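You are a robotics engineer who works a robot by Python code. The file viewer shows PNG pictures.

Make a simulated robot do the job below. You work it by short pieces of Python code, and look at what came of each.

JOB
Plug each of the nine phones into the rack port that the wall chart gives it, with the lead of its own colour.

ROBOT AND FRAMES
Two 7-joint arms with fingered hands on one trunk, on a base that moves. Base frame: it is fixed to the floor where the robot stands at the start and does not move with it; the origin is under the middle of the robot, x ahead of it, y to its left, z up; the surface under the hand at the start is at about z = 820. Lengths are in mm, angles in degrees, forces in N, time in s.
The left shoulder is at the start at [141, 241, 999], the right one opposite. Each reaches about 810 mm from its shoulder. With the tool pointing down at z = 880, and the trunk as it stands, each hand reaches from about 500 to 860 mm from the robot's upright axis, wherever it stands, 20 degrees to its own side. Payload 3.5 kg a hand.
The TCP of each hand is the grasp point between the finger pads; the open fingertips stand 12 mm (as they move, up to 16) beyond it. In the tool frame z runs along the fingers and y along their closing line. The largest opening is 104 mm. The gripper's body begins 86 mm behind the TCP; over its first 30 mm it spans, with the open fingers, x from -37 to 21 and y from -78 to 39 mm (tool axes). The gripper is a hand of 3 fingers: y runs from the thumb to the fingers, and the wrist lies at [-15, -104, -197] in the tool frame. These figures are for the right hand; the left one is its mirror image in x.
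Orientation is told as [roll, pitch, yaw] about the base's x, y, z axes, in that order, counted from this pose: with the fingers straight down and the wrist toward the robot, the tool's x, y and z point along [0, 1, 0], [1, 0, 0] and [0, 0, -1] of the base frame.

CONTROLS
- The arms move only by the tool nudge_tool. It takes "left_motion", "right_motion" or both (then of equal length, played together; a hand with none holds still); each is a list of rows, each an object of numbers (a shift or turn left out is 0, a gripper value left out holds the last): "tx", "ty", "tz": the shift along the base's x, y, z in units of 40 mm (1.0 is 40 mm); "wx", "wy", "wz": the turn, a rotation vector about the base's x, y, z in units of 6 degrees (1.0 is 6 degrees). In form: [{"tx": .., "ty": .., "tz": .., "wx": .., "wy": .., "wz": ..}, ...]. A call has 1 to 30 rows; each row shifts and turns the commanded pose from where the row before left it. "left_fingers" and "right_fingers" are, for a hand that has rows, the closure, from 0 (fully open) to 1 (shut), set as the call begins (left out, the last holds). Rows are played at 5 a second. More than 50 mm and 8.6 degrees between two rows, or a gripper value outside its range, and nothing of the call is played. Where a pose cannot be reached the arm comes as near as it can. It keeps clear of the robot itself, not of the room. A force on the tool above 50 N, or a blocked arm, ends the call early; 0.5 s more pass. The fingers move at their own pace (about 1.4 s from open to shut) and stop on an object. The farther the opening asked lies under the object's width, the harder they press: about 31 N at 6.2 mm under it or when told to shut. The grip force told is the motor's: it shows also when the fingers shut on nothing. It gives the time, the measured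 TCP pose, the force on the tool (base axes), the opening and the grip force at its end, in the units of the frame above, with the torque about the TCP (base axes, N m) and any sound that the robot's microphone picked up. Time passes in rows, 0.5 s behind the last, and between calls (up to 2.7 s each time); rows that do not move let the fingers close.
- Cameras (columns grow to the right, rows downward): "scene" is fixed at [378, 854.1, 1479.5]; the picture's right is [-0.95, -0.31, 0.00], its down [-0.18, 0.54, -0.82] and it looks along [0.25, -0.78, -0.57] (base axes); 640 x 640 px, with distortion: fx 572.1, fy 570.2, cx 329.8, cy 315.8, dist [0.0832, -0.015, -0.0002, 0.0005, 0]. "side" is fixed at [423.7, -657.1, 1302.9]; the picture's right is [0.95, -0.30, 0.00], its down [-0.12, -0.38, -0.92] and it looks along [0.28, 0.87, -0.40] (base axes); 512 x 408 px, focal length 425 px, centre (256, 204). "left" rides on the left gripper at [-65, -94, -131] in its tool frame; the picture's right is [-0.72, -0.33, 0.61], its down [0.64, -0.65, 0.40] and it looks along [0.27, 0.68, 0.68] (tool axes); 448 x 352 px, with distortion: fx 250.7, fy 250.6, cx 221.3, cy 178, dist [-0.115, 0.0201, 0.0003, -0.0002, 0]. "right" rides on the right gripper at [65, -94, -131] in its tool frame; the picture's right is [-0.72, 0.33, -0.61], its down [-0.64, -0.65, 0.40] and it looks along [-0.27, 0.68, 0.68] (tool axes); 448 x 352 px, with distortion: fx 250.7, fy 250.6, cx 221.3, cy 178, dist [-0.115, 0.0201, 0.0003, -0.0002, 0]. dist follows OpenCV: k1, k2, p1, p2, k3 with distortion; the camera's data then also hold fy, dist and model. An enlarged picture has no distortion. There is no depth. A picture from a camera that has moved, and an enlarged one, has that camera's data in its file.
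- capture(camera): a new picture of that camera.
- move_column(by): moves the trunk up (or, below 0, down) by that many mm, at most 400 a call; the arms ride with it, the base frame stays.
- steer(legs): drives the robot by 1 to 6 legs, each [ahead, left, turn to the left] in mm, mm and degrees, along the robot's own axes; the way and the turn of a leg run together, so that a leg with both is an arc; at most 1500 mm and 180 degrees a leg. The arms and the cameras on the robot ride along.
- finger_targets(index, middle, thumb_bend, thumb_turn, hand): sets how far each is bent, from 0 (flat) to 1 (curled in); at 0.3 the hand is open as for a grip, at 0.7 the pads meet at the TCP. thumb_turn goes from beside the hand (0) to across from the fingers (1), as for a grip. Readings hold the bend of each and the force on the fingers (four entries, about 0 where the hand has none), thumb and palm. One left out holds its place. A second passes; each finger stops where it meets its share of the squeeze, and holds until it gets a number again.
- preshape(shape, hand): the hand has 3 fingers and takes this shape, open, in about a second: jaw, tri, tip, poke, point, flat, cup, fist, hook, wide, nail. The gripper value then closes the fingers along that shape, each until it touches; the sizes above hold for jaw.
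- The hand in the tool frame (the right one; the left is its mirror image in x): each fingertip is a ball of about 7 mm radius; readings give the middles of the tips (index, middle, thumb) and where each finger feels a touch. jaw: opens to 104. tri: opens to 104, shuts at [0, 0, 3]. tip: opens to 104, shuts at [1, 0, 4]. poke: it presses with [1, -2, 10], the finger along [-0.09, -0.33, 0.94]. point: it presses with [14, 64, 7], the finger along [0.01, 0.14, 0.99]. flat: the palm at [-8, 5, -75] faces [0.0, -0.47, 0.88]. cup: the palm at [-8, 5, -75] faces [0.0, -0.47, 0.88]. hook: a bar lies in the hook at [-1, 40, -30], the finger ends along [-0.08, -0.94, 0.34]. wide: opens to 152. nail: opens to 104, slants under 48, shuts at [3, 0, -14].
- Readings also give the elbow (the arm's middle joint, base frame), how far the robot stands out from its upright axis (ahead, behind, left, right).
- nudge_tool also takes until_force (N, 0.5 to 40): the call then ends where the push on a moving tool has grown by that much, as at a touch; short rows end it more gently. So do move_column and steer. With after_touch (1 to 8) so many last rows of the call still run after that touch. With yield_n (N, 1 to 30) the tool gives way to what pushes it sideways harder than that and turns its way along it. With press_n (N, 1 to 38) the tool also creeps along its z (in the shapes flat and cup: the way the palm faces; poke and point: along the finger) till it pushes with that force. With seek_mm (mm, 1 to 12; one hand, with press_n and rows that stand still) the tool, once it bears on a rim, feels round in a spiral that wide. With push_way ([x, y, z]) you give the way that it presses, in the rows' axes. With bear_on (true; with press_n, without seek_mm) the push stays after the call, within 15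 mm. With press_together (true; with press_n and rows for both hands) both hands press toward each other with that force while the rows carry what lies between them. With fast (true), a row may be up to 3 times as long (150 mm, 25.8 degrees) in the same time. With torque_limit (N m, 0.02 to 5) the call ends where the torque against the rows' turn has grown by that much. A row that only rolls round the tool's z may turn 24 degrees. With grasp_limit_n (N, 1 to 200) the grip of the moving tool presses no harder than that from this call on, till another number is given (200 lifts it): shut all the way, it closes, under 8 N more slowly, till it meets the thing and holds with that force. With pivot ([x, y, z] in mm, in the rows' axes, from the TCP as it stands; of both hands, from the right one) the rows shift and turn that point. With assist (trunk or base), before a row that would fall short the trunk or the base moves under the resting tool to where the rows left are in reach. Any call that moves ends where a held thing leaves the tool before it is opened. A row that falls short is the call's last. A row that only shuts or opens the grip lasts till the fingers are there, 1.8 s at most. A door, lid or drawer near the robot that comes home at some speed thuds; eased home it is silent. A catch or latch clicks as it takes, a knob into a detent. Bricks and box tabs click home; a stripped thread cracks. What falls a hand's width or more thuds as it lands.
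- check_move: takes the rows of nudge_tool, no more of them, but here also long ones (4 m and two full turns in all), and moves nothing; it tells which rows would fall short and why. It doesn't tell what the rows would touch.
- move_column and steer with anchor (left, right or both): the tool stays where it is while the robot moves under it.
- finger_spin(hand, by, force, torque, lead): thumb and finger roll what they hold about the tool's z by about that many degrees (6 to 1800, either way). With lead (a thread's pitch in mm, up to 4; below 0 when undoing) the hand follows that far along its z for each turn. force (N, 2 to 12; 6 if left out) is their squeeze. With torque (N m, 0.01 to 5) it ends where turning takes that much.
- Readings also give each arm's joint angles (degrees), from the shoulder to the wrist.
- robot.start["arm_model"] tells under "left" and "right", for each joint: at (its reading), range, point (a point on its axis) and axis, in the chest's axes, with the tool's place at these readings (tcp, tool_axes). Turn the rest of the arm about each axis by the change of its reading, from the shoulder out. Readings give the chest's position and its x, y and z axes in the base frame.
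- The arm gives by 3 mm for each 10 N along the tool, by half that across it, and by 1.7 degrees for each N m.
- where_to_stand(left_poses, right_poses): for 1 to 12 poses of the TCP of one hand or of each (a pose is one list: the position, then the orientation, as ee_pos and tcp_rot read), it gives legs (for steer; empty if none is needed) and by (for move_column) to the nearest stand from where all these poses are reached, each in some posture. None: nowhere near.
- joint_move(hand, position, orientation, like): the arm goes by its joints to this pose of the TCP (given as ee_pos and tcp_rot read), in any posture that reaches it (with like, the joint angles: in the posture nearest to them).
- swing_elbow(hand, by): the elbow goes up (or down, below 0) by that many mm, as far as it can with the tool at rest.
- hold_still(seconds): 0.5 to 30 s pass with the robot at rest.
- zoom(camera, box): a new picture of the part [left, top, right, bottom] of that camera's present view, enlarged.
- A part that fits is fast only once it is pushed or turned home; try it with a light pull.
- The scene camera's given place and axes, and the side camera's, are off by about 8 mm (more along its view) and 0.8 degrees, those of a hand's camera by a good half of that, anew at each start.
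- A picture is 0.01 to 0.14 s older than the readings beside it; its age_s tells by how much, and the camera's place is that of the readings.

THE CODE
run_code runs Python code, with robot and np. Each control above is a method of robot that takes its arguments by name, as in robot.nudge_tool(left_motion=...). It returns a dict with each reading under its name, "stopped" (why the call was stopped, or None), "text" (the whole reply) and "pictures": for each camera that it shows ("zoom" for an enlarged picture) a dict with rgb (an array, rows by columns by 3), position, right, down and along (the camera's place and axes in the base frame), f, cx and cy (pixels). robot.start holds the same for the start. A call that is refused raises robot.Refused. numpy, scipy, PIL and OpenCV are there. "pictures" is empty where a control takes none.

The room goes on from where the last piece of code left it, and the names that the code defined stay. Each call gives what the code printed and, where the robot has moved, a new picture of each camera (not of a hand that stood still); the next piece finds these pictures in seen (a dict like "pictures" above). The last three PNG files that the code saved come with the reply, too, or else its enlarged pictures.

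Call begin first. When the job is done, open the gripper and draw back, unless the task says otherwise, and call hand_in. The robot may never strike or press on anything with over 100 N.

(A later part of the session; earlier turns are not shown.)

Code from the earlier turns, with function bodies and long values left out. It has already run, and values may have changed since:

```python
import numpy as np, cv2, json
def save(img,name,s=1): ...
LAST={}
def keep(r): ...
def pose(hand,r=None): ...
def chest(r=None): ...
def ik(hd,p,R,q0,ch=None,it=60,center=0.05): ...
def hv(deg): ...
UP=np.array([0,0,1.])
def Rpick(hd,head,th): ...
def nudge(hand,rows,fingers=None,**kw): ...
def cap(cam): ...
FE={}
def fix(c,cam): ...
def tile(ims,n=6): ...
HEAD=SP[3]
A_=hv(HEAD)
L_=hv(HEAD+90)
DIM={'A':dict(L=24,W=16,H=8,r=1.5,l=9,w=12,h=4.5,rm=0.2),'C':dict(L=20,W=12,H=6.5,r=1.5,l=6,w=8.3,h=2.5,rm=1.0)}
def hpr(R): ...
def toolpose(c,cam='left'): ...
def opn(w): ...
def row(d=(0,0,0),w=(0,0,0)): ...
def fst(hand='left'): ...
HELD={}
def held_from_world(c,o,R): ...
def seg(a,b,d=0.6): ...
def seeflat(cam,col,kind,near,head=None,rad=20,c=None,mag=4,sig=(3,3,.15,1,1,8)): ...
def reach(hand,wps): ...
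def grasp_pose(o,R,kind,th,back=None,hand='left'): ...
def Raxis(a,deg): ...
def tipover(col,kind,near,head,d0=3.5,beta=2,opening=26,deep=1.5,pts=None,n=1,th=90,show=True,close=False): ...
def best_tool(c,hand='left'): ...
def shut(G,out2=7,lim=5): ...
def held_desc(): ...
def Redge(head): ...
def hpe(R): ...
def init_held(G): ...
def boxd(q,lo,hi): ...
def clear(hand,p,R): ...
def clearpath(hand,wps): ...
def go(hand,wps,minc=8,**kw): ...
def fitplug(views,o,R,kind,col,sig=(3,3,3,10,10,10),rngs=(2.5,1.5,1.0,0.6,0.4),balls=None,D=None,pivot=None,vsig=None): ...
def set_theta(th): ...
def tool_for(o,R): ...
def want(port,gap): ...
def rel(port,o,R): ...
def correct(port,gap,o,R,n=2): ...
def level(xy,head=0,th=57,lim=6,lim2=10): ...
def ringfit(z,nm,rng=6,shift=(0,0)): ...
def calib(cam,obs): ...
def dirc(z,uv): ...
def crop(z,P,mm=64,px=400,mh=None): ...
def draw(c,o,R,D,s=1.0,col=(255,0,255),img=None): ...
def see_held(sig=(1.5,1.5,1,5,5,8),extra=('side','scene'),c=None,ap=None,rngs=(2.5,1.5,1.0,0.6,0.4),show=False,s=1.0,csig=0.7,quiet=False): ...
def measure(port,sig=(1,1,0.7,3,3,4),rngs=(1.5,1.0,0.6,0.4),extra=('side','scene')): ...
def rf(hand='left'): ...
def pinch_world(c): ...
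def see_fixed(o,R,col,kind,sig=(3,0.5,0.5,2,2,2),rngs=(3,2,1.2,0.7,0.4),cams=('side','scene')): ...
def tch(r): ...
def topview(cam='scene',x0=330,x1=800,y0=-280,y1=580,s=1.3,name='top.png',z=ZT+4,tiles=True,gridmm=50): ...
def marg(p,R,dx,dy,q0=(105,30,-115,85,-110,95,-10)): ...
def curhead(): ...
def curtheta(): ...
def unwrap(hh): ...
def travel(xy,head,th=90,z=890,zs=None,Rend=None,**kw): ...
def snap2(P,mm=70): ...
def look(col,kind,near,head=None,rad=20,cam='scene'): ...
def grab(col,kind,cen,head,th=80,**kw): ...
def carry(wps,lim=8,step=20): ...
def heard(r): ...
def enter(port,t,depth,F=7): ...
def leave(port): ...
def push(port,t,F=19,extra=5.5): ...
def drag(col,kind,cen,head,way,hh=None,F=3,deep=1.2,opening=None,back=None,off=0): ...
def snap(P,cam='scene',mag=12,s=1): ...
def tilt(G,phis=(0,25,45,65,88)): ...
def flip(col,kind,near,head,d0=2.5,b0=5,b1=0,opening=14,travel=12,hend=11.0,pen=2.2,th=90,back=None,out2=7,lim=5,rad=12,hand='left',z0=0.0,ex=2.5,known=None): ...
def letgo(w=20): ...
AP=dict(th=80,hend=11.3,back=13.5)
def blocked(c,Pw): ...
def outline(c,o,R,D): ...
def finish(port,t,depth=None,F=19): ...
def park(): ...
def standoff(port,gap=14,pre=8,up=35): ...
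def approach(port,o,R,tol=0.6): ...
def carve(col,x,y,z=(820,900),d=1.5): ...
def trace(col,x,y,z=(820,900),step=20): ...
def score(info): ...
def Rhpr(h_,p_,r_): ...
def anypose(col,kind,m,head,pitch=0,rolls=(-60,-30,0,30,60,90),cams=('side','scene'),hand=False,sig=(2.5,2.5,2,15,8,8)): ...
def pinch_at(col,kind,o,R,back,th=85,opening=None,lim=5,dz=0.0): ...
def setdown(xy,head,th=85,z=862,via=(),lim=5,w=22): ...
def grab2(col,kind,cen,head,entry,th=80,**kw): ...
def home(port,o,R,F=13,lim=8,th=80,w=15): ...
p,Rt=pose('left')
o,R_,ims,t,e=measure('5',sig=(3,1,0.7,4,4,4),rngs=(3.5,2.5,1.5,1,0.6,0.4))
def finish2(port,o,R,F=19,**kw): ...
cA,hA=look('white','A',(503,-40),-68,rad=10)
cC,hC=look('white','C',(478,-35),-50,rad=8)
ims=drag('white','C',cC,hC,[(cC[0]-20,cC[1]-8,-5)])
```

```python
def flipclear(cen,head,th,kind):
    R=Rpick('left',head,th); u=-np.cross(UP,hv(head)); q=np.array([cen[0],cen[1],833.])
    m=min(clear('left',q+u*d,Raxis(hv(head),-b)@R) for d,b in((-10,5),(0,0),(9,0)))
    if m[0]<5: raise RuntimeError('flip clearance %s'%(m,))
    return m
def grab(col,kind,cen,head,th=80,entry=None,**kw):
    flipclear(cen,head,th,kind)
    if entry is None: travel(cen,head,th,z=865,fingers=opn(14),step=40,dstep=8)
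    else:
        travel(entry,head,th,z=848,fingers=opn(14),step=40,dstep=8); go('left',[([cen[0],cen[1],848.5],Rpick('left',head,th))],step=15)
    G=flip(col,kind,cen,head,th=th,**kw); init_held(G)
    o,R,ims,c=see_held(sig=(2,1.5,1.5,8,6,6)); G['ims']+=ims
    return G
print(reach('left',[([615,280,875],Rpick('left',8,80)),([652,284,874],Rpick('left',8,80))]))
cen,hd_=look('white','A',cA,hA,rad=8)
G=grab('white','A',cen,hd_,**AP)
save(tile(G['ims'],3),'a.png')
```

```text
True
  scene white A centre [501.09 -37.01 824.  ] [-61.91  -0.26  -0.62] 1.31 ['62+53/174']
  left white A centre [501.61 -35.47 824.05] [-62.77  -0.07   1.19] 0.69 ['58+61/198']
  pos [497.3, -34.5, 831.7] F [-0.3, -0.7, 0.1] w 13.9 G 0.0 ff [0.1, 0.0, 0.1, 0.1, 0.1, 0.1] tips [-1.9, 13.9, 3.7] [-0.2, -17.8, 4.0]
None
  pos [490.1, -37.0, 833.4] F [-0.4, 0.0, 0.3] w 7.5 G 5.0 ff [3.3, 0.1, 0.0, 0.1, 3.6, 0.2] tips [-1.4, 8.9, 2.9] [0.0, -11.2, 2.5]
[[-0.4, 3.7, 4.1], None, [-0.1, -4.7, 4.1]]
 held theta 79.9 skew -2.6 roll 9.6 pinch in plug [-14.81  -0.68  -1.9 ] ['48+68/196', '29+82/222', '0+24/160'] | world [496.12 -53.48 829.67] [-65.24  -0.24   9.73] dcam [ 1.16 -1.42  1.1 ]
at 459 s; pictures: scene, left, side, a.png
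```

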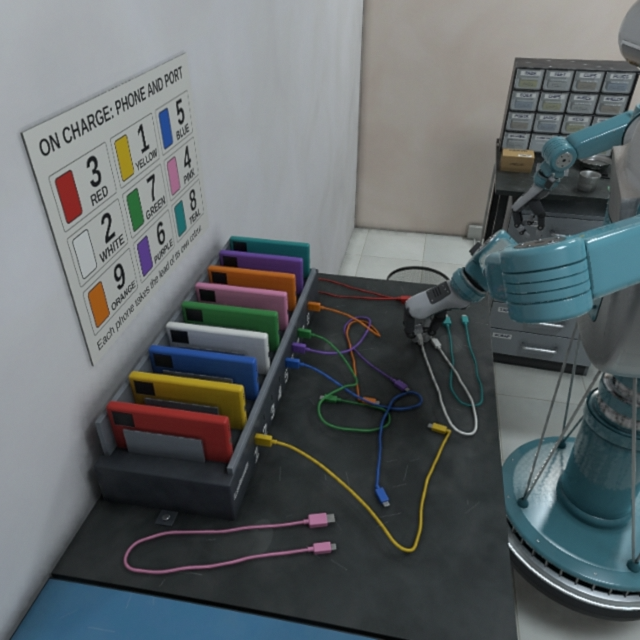

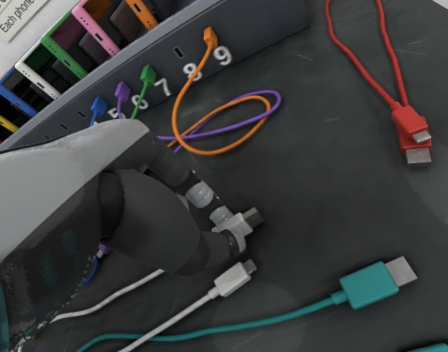

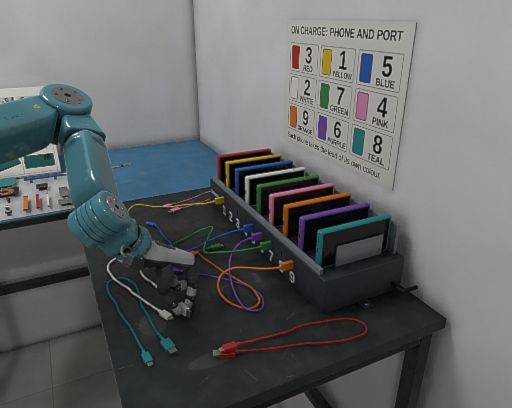

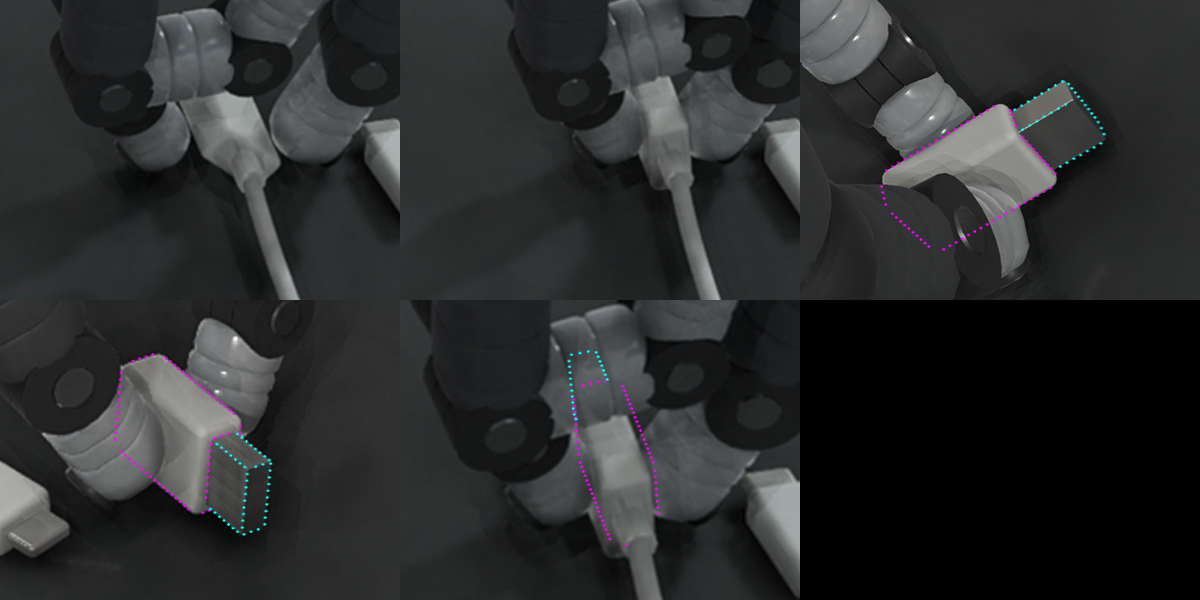

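```python
nudge('left',[{}]*2,fingers=1,grasp_limit_n=8); fst()
nudge('left',[row(UP*8)]*2)
carry([(495,-25,900,-55),(540,90,925,-20),(570,220,920,10),(598,275,905,12)],lim=8); fst()
o,R_,ims,t,e=standoff('2')
save(tile(ims,3),'a.png')
```

```text
pos [490.3, -37.0, 833.2] F [0.3, 0.2, 0.0] w 7.8 G 7.8 ff [6.3, 0.0, 0.0, 0.0, 6.3, 0.0] tips [-0.9, 7.9, 2.8] [1.0, -9.7, 1.4]
  pos [599.3, 275.7, 905.7] F [0.7, 0.8, 0.6] w 7.1 G 7.9 ff [6.3, 0.0, 0.0, 0.1, 6.3, 0.1] tips [-0.8, 8.4, 4.0] [0.1, -11.2, 1.5]
 held theta 80.9 skew -3.5 roll 7.8 pinch in plug [-13.61   0.43  -0.82] ['11+55/197', '15+47/185', '7+69/181'] | world [614.35 276.15 901.42] [8.56 0.62 7.61] dcam [ 0.99 -0.08 -1.26]
 end clearance (7.9, 'thMCP', 'rack')
 held theta 81.3 skew -3.9 roll 7.7 pinch in plug [-14.56   0.95  -0.31] ['11+65/197', '17+35/184', '6+62/182'] | world [642.33 281.55 866.29] [ 7.9   0.54 -0.13] dcam [ 0.06  0.44 -0.61]
  >> tip vs port (in,left,up) [-13.76  -1.05  -1.24] turn (roll,pitch down,yaw) [ 0.12 -0.54 -0.27]
at 466 s; pictures: scene, left, side, a.png
```

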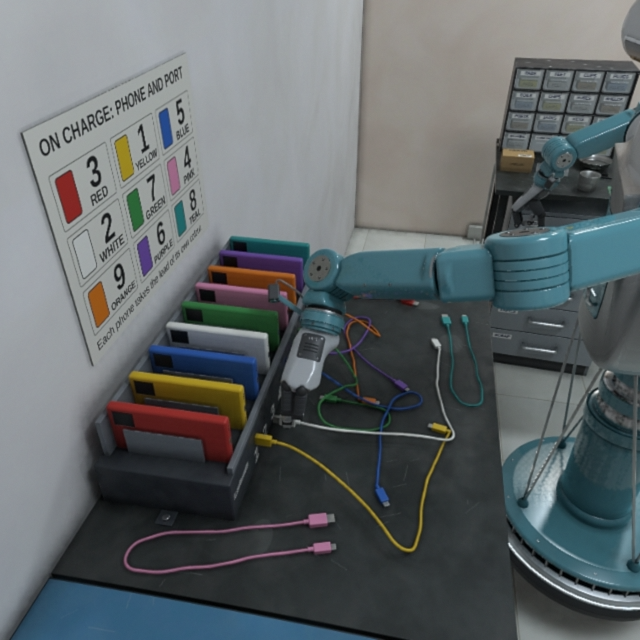

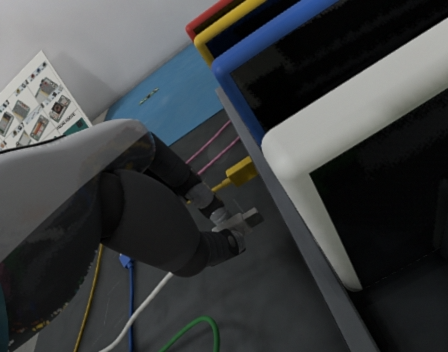

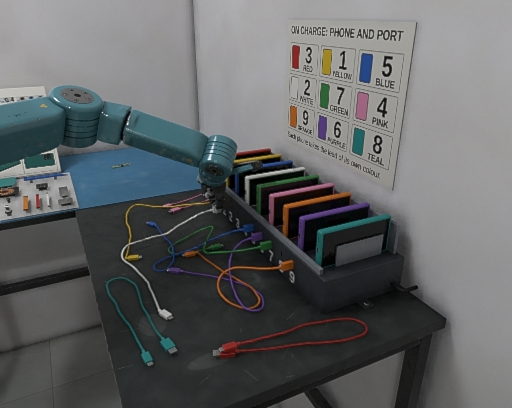

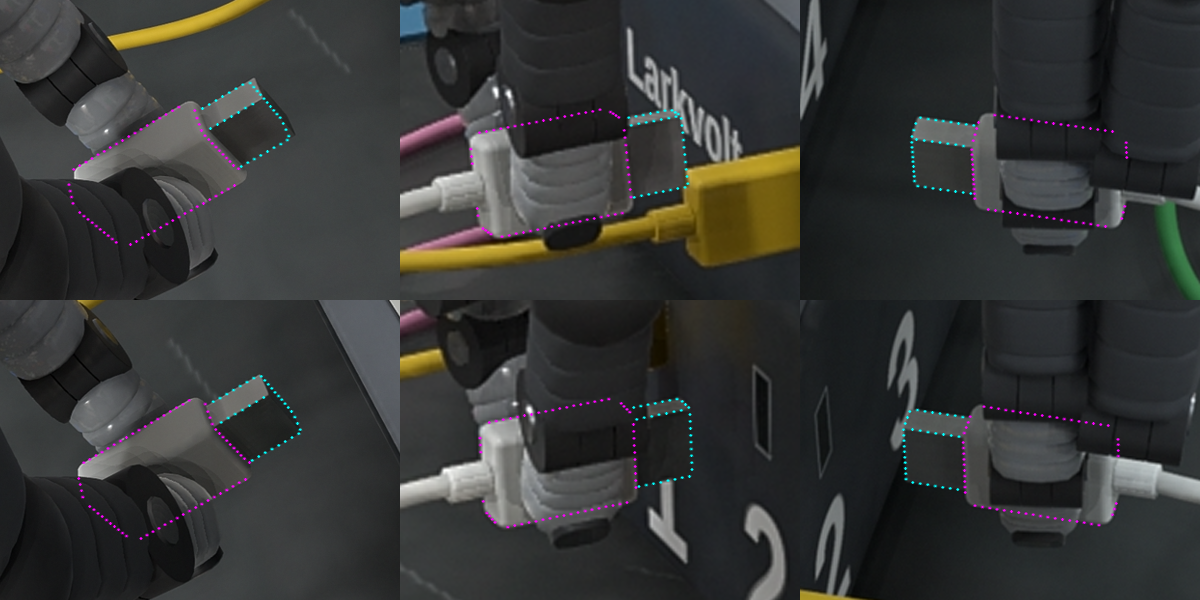

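```python
nudge('left',[{}]*2,fingers=1,grasp_limit_n=10); fst()
o,R_,im0,t,e=approach('2',o,R_)
save(tile(im0,3),'b.png')
if np.abs(t[1:]).max()<1 and np.abs(e).max()<2.5:
    finish('2',t,depth=7.5); park(); topview();
```

```text
pos [627.7, 279.3, 871.3] F [-0.2, 0.0, -0.1] w 7.2 G 10.1 ff [8.0, 0.1, 0.1, 0.0, 8.1, 0.1] tips [-0.8, 8.4, 4.0] [0.2, -9.7, 1.9]
 held theta 81.5 skew -3.4 roll 7.9 pinch in plug [-15.15   0.82  -0.15] ['4+0/121', '13+39/184', '6+69/182'] | world [651.12 284.32 867.84] [8.47 0.39 0.19] dcam [ 0.66  0.25 -0.05]
  >> tip vs port (in,left,up) [-4.66  0.54  0.28] turn (roll,pitch down,yaw) [-0.19 -0.39  0.3 ]
 held theta 81.6 skew -3.7 roll 8.0 pinch in plug [-14.86   0.72  -0.3 ] ['5+0/53', '15+46/184', '7+64/183'] | world [654.14 284.34 867.47] [7.89 0.18 0.15] dcam [ 0.18 -0.82 -0.58]
  >> tip vs port (in,left,up) [-1.67  0.03 -0.13] turn (roll,pitch down,yaw) [-0.15 -0.18 -0.28]
 enter: F [-4.6  -0.35  0.5 ]  []
 held theta 84.4 skew -2.3 roll 8.0 pinch in plug [-13.92   1.46  -0.85] ['0+0/2', '15+3/141', '7+19/139'] | world [659.11 286.62 868.84] [ 8.87  2.87 -0.07] dcam [ 0.03 -0.57 -0.39]
  >> tip vs port (in,left,up) [3.56 1.75 1.71] turn (roll,pitch down,yaw) [ 0.09 -2.87  0.7 ]
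 fixed ['49+12/139', '10+17/137'] released [ 4.02  0.24 -0.14] [ 0.28 -1.53  0.41]
 home: f0 1.3 F [-15.47   0.6    1.3 ]  []
 fixed ['71+10/133', '12+15/129'] pushed [5.78 0.03 0.12] [-0.88 -4.52 -3.04]
 push: f0 15.5 F [-7.07  0.71  1.1 ] stop []
 fixed ['69+8/131', '17+14/128'] pushed [ 6.05 -0.03  0.29] [-1.05 -5.51 -2.7 ]
Traceback (most recent call last):
  File "code100", line 5, in <module>
    finish('2',t,depth=7.5); park(); topview();
    ~~~~~~^^^^^^^^^^^^^^^^^
  File "code74", line 8, in finish
    if not ok: save(tile(im1+ims,3),'a.png'); globals().update(o=o,R_=R); raise RuntimeError('not home')
                                                                          ^^^^^^^^^^^^^^^^^^^^^^^^^^^^^^
RuntimeError: not home
at 478 s; pictures: scene, left, side, b.png, a.png
```

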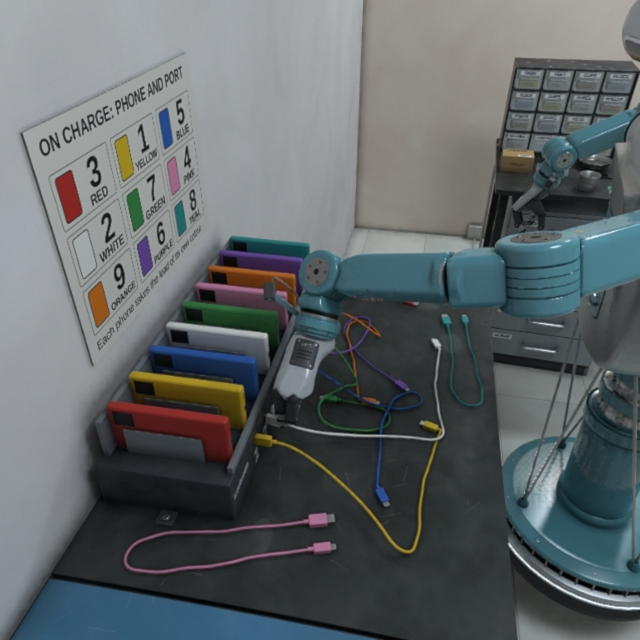

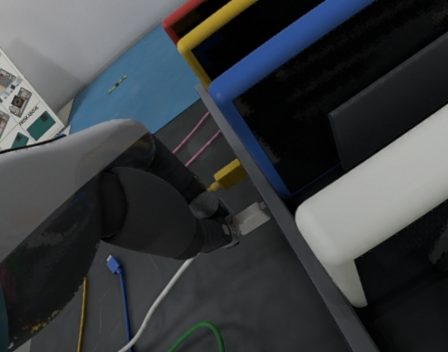

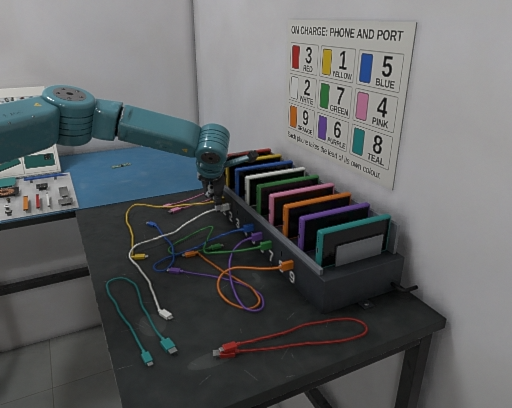

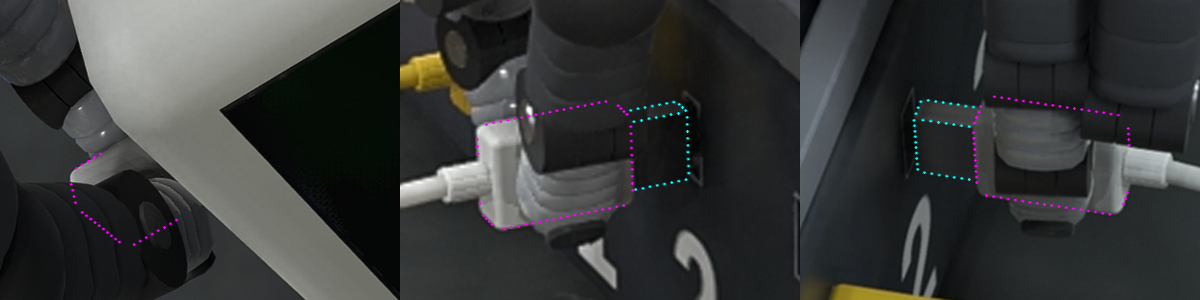

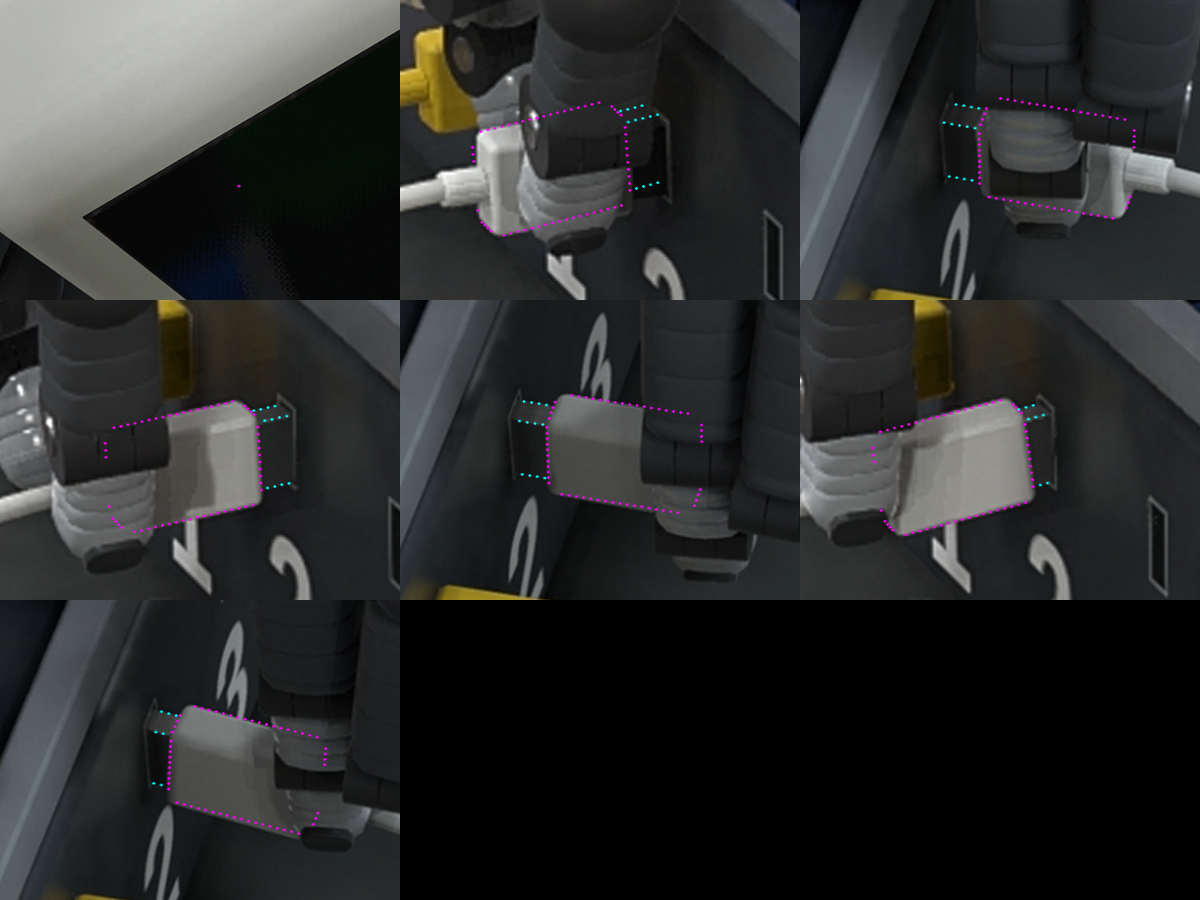

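```python
fst()
def straighten(port,o,R,gain=1.0):
    D=DIM[HELD['kind']]; tail=o-R[:,0]*(D['L']+4); d=FE[port]-tail; d=d-A_*(d@A_); print(' straighten',round(d@L_,1),round(d[2],1))
    nudge('left',[row(d*gain/2)]*2+[{}])
    o,R,im=see_fixed(o,Redge(HEAD),HELD['col'],HELD['kind'],sig=(2,0.5,0.5,3,3,3)); print(*rel(port,o,R),rf()); return o,R,im
o,R_,im=straighten('2',o,R_,1.1)
t,e=rel('2',o,R_)
if np.abs(e).max()<2.5:
    o,R_,im2,ok=push('2',t,F=21,extra=5); im+=im2
save(tile(im,2),'a.png')
```

```text
pos [633.1, 285.0, 870.0] F [-7.1, -0.3, 1.1] w 0.1 G 8.1 ff [0.1, 0.1, 0.0, 0.0, 0.0, 0.0] tips [-2.0, 3.4, 4.1] [2.6, -3.2, 3.2]
 straighten -1.7 3.4
 fixed ['65+7/129', '18+11/127'] [ 6.29 -0.    0.28] [ 0.05 -1.04 -0.45] [-6.21  1.09 -1.1 ]
 push: f0 6.2 F [-16.05   0.08  -0.1 ]  ['heard: snap']
 fixed ['50+0/116', '14+0/96'] pushed [10.41 -0.16  0.12] [-0.48  0.12 -0.75]
at 481 s; pictures: scene, left, side, a.png
```

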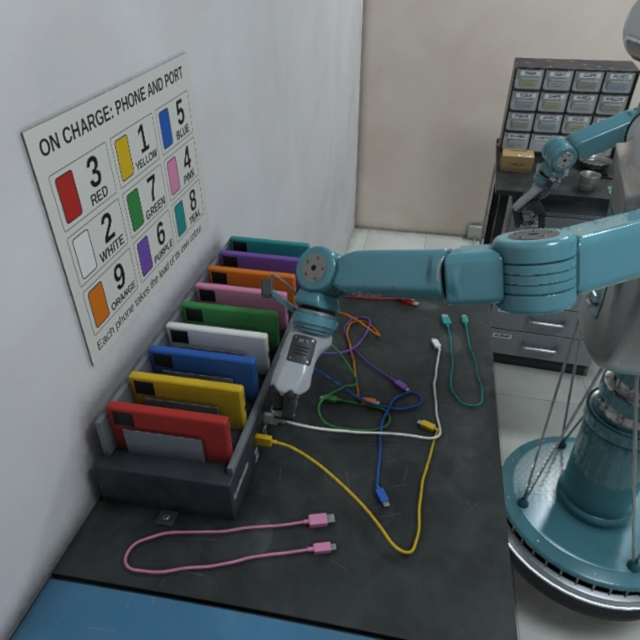

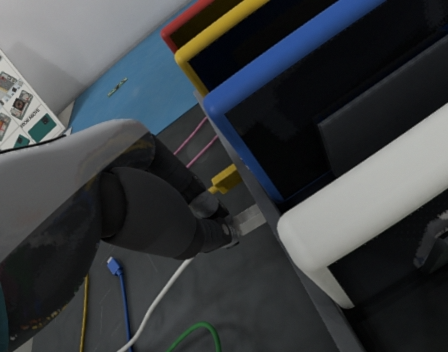

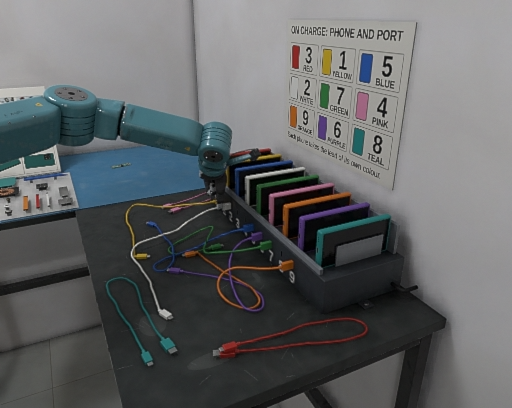

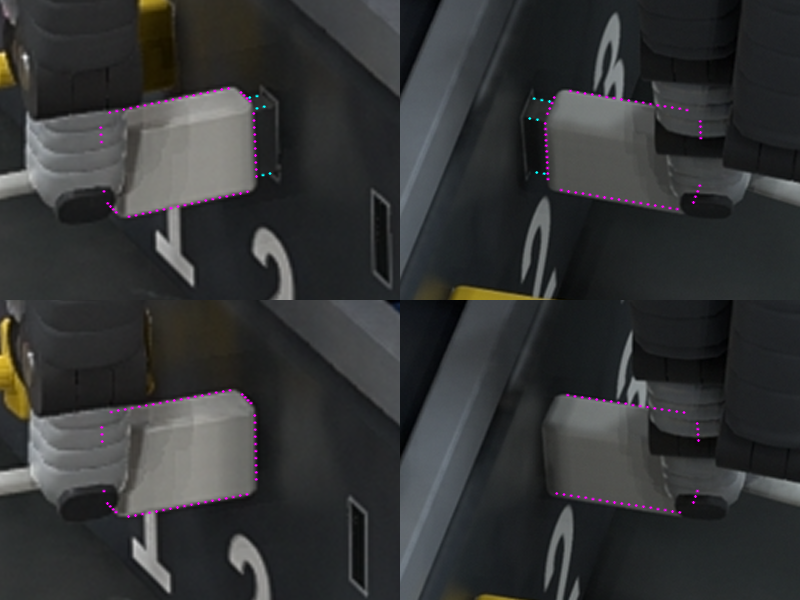

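```python
ims=leave('2'); save(tile(ims,2),'a.png')
def finish2(port,o,R,F=19,**kw):
    o,R,ims,ok=home(port,o,R,F=F,**kw)
    if not ok and len(ims)==4:
        for k in range(2):
            if np.abs(rel(port,o,R)[1][1:]).max()>2: o,R,_=straighten(port,o,R,1.1)
            o,R,im2,ok=push(port,rel(port,o,R)[0],F=F,extra=min(5.5,max(2,6-0.25*-rf()[0]))); ims=ims[:2]+im2
            if ok: break
    if not ok: save(tile(ims,4),'a.png'); globals().update(o=o,R_=R); raise RuntimeError('not home')
    ims=leave(port); save(tile(ims,4),'a.png')
def finish(port,t,depth=None,F=19,**kw):
    kind=HELD['kind']; depth=depth or (7.5 if kind=='A' else 5.5)
    o,R,im1,t,e=enter(port,t,depth)
    if t[0]<(3 if kind=='A' else 2.2): save(tile(im1,3),'a.png'); globals().update(o=o,R_=R); raise RuntimeError('not in')
    o=FE[port]+A_*t[0]-R[:,0]*DIM[kind]['l']
    finish2(port,o,R,F=F,**kw)
park(); topview();
```

```text
fixed ['72+0/116', '46+0/113'] left alone [10.05 -0.23  0.08] [-0.86 -0.15 -1.2 ]
at 489 s; pictures: scene, left, side, a.png, top.png
```

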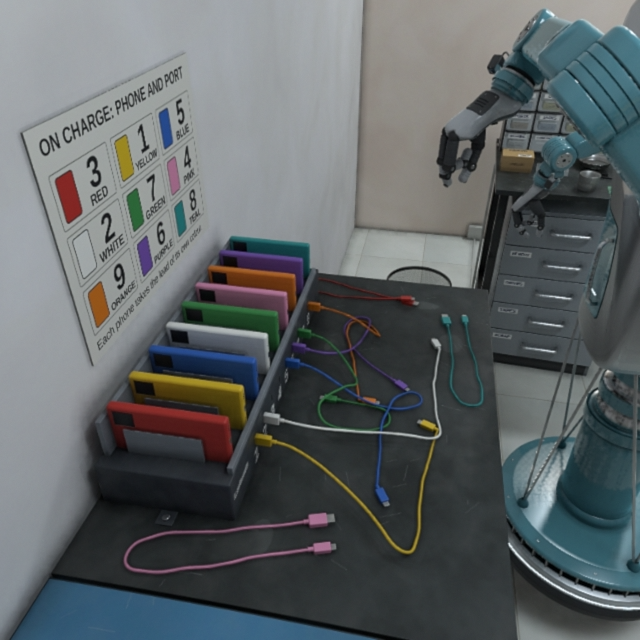

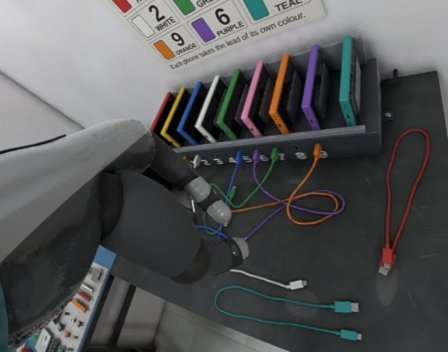

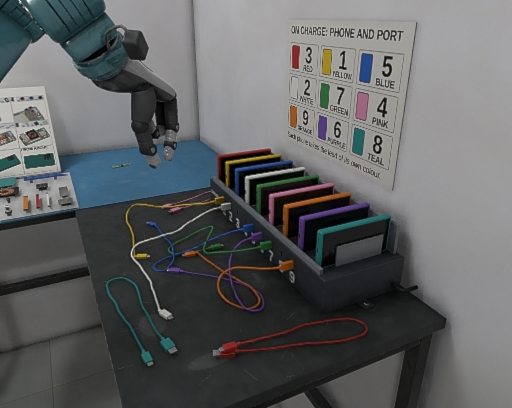

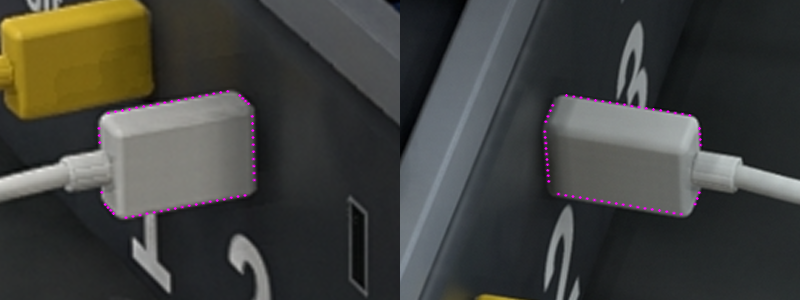

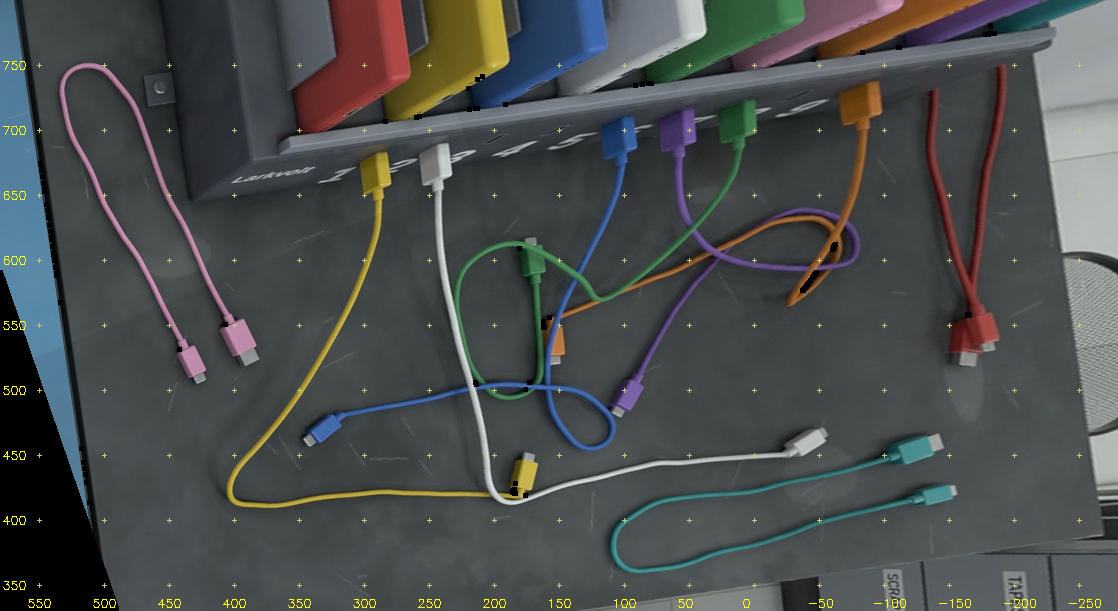

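```python
def grabC(col,cen,head,th=80,entry=None,back=12.5,**kw):
    flipclear(cen,head,th,'C')
    if entry is None: travel(cen,head,th,z=865,fingers=opn(14),step=40,dstep=8)
    else:
        travel(entry,head,th,z=848,fingers=opn(14),step=40,dstep=8); go('left',[([cen[0],cen[1],848.5],Rpick('left',head,th))],step=15)
    a=dict(opening=11,d0=2.5,b0=4,b1=0,hend=8.3,travel=11.5,out2=None,ex=3,back=back); a.update(kw)
    G=flip(col,'C',cen,head,th=th,**a)
    ph,o,R,ims=tilt(G); G['ims']+=ims; G['ph']=ph
    return G
def shutC(G,lim=2.5):
    nudge('left',[row(G['u']*2+UP*2),row(G['u']*1.5+UP*2),{}],fingers=1,grasp_limit_n=lim); fst(); print(LAST.get('left_touch'))
    ph,o,R,ims=tilt(G); G['ph']=ph; return ims
cen,hd_=look('white','C',(460,-40),-55,rad=10)
G=grabC('white',cen,hd_)
ims=G['ims']
if 35<G['ph']<100: ims=ims+shutC(G)
save(tile(ims,3),'a.png')
```

```text
scene white C centre [459.03 -39.77 823.49] [-58.71  -0.23  -0.  ] 1.21 ['49+15/113']
left hand would fall short: row 2, 3 (row 2: joint 4 at its end (1 is at the shoulder); short by 78.0 mm and 6.0 degrees; the last pose is in reach with the trunk moved by 50.0 mm; with assist the robot looks for a place from which the rows are in reach)
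left fingertips at the last pose, as now bent (base frame): [[472.0, -34.0, 861.0], [447.0, -29.0, 909.0], [446.0, -50.0, 862.0]]
Traceback (most recent call last):
  File "code103", line 14, in <module>
    G=grabC('white',cen,hd_)
  File "code103", line 3, in grabC
    if entry is None: travel(cen,head,th,z=865,fingers=opn(14),step=40,dstep=8)
                      ~~~~~~^^^^^^^^^^^^^^^^^^^^^^^^^^^^^^^^^^^^^^^^^^^^^^^^^^^
  File "code60", line 23, in travel
    return go('left',wps,**kw)
  File "code42", line 27, in go
    if not reach(hand,wps): raise RuntimeError('reach')
                            ^^^^^^^^^^^^^^^^^^^^^^^^^^^
RuntimeError: reach
at 489 s; pictures: scene, side, 1243_zoom.png
```

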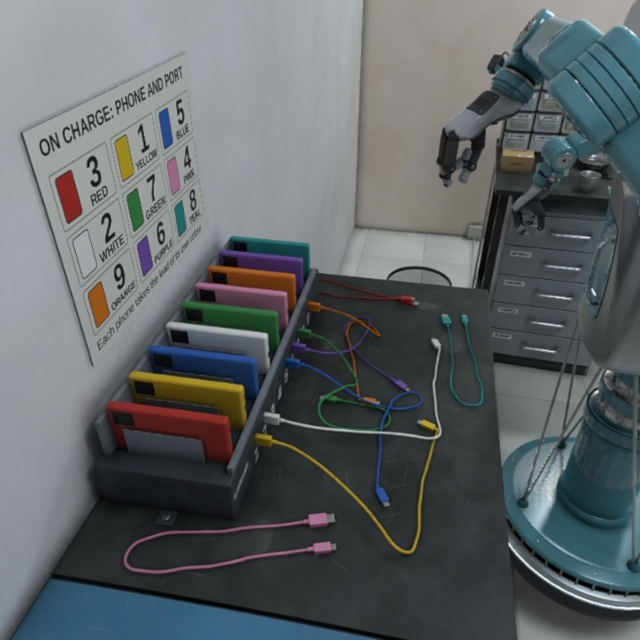

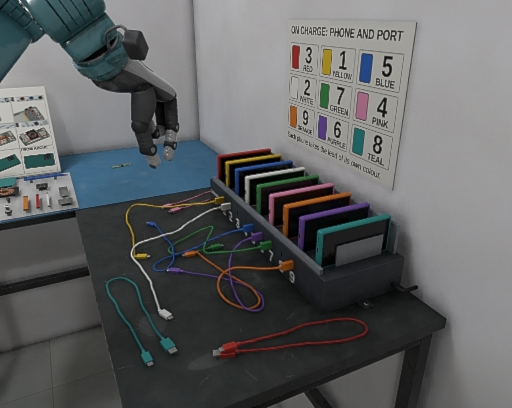

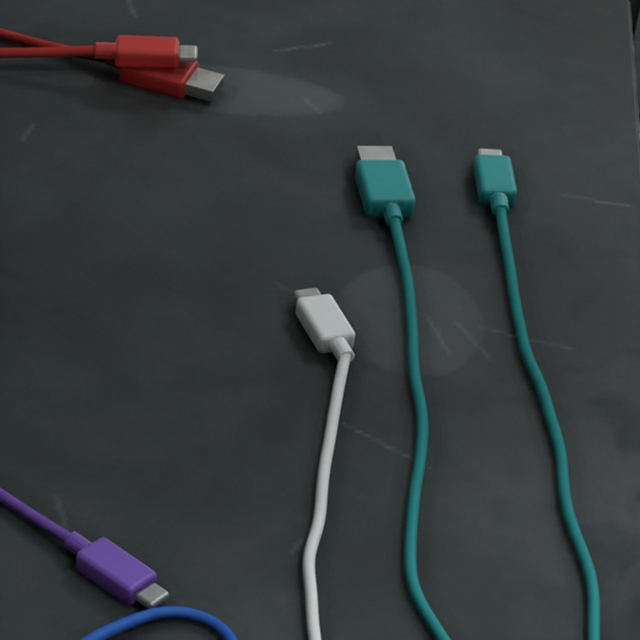

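```python
def mg1(p,R,dx,dy,dz=0):
    cp,cR=chest(); best=-1
    for q0 in ((105,30,-115,85,-110,95,-10),(150,35,-103,120,-78,100,-50)):
        q,err,P,mg=ik('left',np.array(p,float),R,q0,ch=(cp+np.array([dx,dy,dz]),cR),it=30)
        if err[0]<1.5 and err[1]<1 and q[5]>0: best=max(best,min(mg,q[3]-15))
        if best>5: break
    return best
def basemap(poses,xs,ys,dz=0):
    bx,by=LAST['robot x, y, heading'][:2]
    for y in ys:
        print('y%5d '%y+' | '.join('x%d: '%x+' '.join('%3d'%mg1(p,R,x-bx,y-by,dz) for p,R in poses) for x in xs))
def ppose(port,gap=12,th=80): return (FE[port]-A_*gap+UP*4,Rpick('left',HEAD+3,th))
poses=[((459,-40,835),Rpick('left',-58,80)),((459,-40,905),Rpick('left',-58,80)),((370,330,840),Rpick('left',100,85)),((453,-119,835),Rpick('left',-70,80)),((419,-137,835),Rpick('left',-76,80)),ppose('8'),ppose('teal'),ppose('purple')]
import time; t0=time.time(); basemap(poses,(-60,-20,20,60),(-380,-320,-270,-200,-140)); print(time.time()-t0)
```

```text
y -380 x-60:  22  19  -1  19  12  -1  -1  -1 | x-20:  14  11  -1  10   4  -1  -1  -1 | x20:   6   2  -1   2  -1  25  12  20 | x60:  -1  -1   8  -1  -1  22  15  17
y -320 x-60:  20  17  -1  19  12  -1  -1  -1 | x-20:  12   8   6  10   4  -1  -1  -1 | x20:   3   0   6   2  -1  22  -1  17 | x60:  -1  -1   5  -1  -1  19  13  15
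y -270 x-60:  20  17   5  21  15  -1  -1  -1 | x-20:  12   8   5  13   7  -1  -1  -1 | x20:   3   0   5   5  -1  20  -1  14 | x60:  -1  -1   5  -1  -1  18  11  13
y -200 x-60:  23  20   5  27  21  -1  -1  -1 | x-20:  15  11   6  19  13  -1  -1  -1 | x20:   7   3   5  11   6  17  -1  -1 | x60:   0  -1   5   4   1  16   0  11
y -140 x-60:  29  25   7  32  29  -1  -1  -1 | x-20:  20  17   7  26  22  -1  -1  -1 | x20:  13   9   7  19  15  -1  -1  -1 | x60:   6   2   7  13  10  14  -1   8
2.8728532791137695
at 489 s; pictures: none, as the robot has not moved
```

```python
def base(x,y,**kw):
    bx,by,bh=LAST['robot x, y, heading']; d=np.array([x-bx,y-by]); c,s=np.cos(np.radians(bh)),np.sin(np.radians(bh))
    r=keep(robot.steer(legs=[[float(c*d[0]+s*d[1]),float(-s*d[0]+c*d[1]),float(-bh if abs(bh)>0.7 else 0)]],**kw)); print(' base',LAST['robot x, y, heading'],r['stopped'] or '')
    if r['stopped']: raise RuntimeError('base stopped')
base(-30,-265)
G=grabC('white',cen,hd_)
ims=G['ims']
if 35<G['ph']<100: ims=ims+shutC(G)
save(tile(ims,3),'a.png')
```

```text
base [-23.9, -264.6, -0.2] 
  left white C centre [458.7  -38.28 823.52] [-58.52  -0.     0.11] 0.59 ['43+29/127']
  pos [455.5, -36.6, 832.1] F [-0.1, 0.6, 1.8] w 11.4 G 0.1 ff [2.5, 0.0, 0.1, 0.0, 0.0, 0.0] tips [-0.7, 12.2, 4.0] [0.3, -13.9, 3.0]
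[[5.0, 13.1, 10.6], None, None]
  tilt 50 ['51+28/128', '30+22/128', '16+0/105'] pivot moved -1.5 z 0.2 thumb 11.5 9.1 index -14.5 8.1
  pos [452.1, -39.0, 834.7] F [0.8, 0.6, -0.7] w 0.1 G 2.6 ff [2.9, 0.0, 0.0, 0.0, 2.8, 0.0] tips [-0.4, 8.5, 5.1] [0.7, -11.2, 3.1]
[[-1.4, 2.4, 4.0], None, [-0.1, -4.7, 4.3]]
  tilt 80 ['22+28/126', '12+22/130', '7+0/102'] pivot moved -0.5 z 1.7 thumb 12.2 12.3 index -7.5 10.5
at 498 s; pictures: scene, right, left, side, a.png
```

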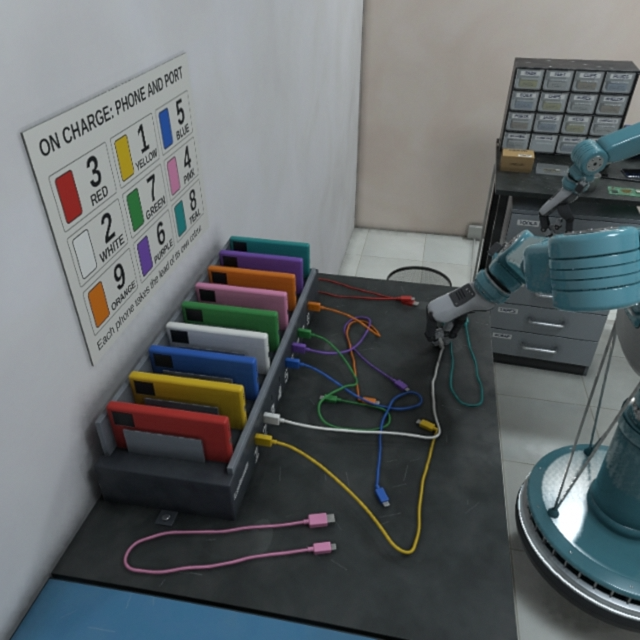

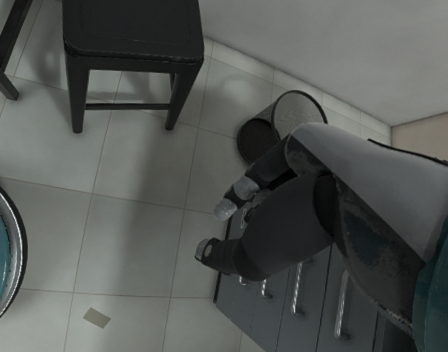

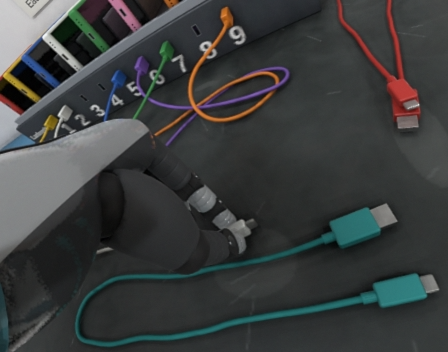

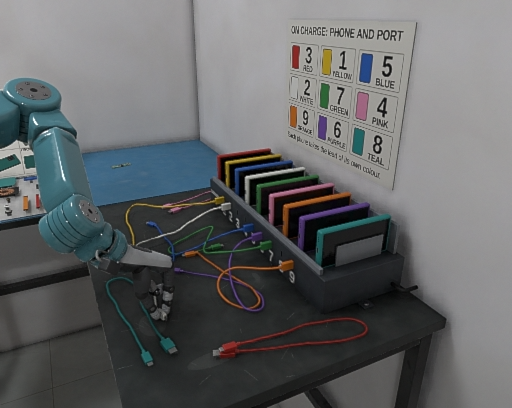

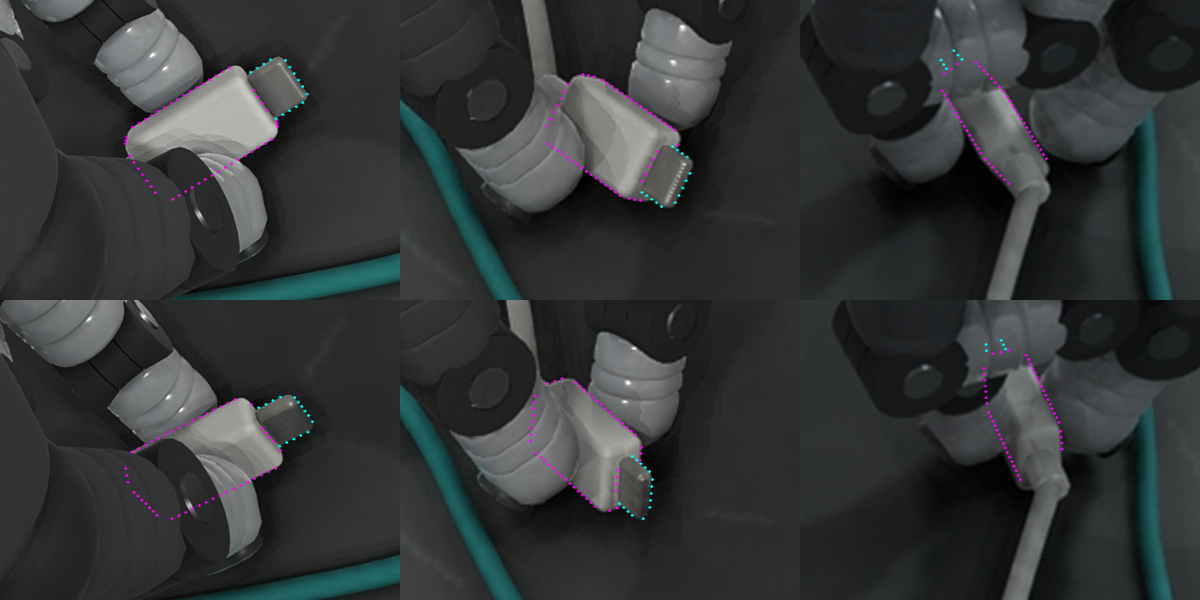

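```python
def seatC(G,F=5,lim=7):
    keep(robot.nudge_tool(left_motion=[row(-UP*1)]*6,until_force=F)); fst(); print(LAST.get('left_touch'))
    nudge('left',[{}]*2,fingers=1,grasp_limit_n=lim)
    nudge('left',[row(UP*3),row(UP*6),{}]); fst()
    init_held(G); HELD['o']=HELD['o']+np.array([0,0,0.]); 
    c=fix(cap('left'),'left'); p,Rt=toolpose(c); R=Rt@HELD['R']; o=p+Rt@np.array([0,-0.8,3.7])+R[:,0]*G['back']-UP*2.3; held_from_world(c,o,R)
    o,R,ims,c=see_held(sig=(2,1.5,1.5,8,6,6)); return ims
ims=seatC(G)
save(tile(ims,3),'a.png')
```

```text
pos [452.3, -39.6, 833.0] F [0.4, 0.4, 0.7] w 0.1 G 2.4 ff [3.2, 0.0, 0.2, 0.1, 3.2, 0.0] tips [-0.4, 8.5, 5.1] [0.7, -11.2, 3.1]
[[-1.5, 2.4, 4.1], None, [-1.0, -4.9, 3.8]]
  pos [451.7, -39.0, 839.7] F [0.2, 0.3, 0.6] w 1.8 G 7.2 ff [7.3, 0.0, 0.0, 0.1, 7.2, 0.1] tips [-1.4, 7.0, 4.0] [0.2, -9.9, 2.7]
 held theta 80.8 skew -6.9 roll 8.7 pinch in plug [-13.18   2.82  -0.93] ['20+28/127', '20+26/130', '0+5/101'] | world [456.6  -51.58 834.02] [-65.52   1.12   8.94] dcam [-0.44 -0.47 -0.38]
at 502 s; pictures: scene, left, side, a.png
```

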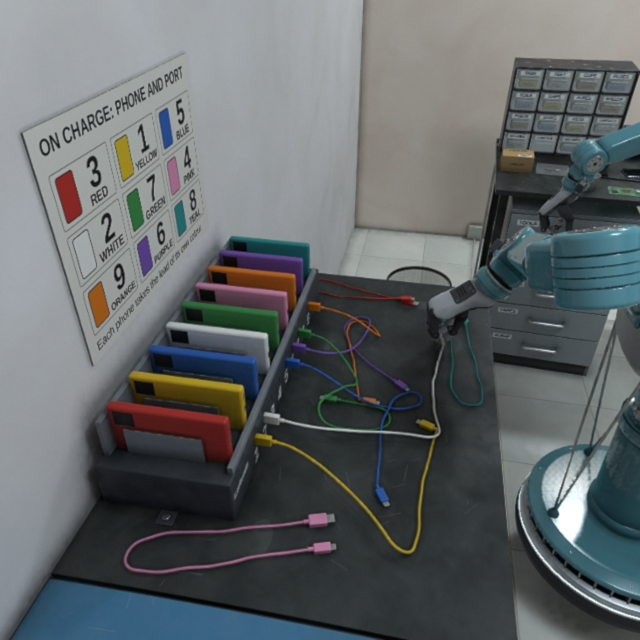

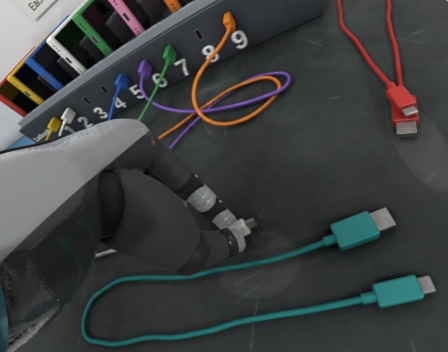

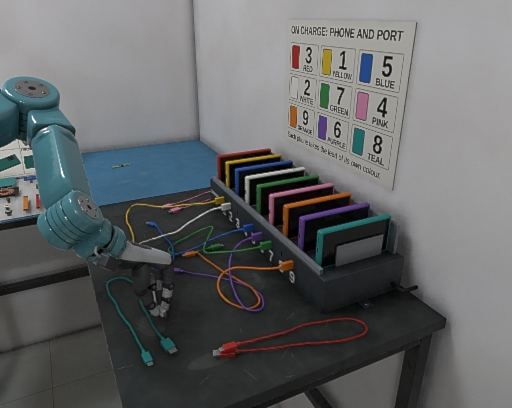

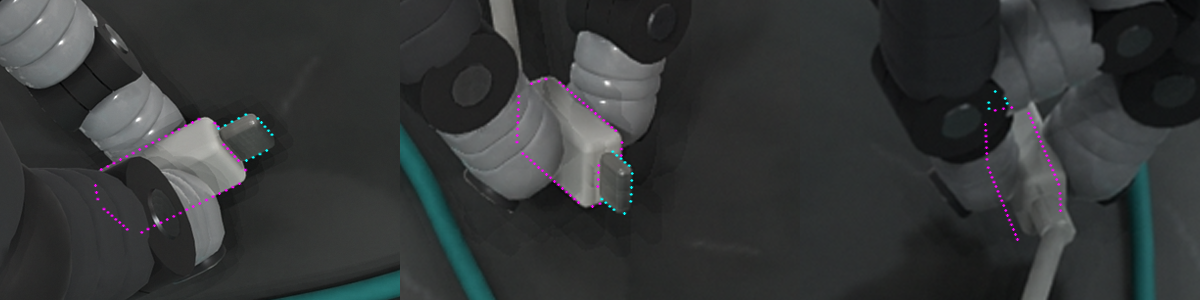

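```python
carry([(455,-30,880,-55),(490,70,925,-35),(500,190,940,15),(440,300,905,65),(372,338,860,95),(372,338,840,95)],lim=7,step=30); fst()
keep(robot.nudge_tool(left_motion=[row((0,0,-2))]*4,until_force=3)); fst()
ims=snap2(np.array([372,338,826.])); nudge('left',[{}]*2,fingers=opn(22)); nudge('left',[row(UP*9)]*3)
park(); topview(); save(tile(ims,2),'a.png')
```

```text
pos [370.8, 337.1, 840.1] F [-0.6, -0.2, 0.3] w 1.8 G 6.3 ff [6.9, 0.1, 0.1, 0.0, 7.0, 0.0] tips [-1.4, 7.0, 4.0] [-0.1, -9.9, 3.3]
  pos [371.9, 337.7, 832.9] F [0.0, -0.2, -0.3] w 1.8 G 7.0 ff [7.0, 0.0, 0.0, 0.0, 7.0, 0.0] tips [-1.4, 7.0, 4.0] [-0.1, -9.9, 3.3]
at 519 s; pictures: scene, left, side, top.png, a.png
```

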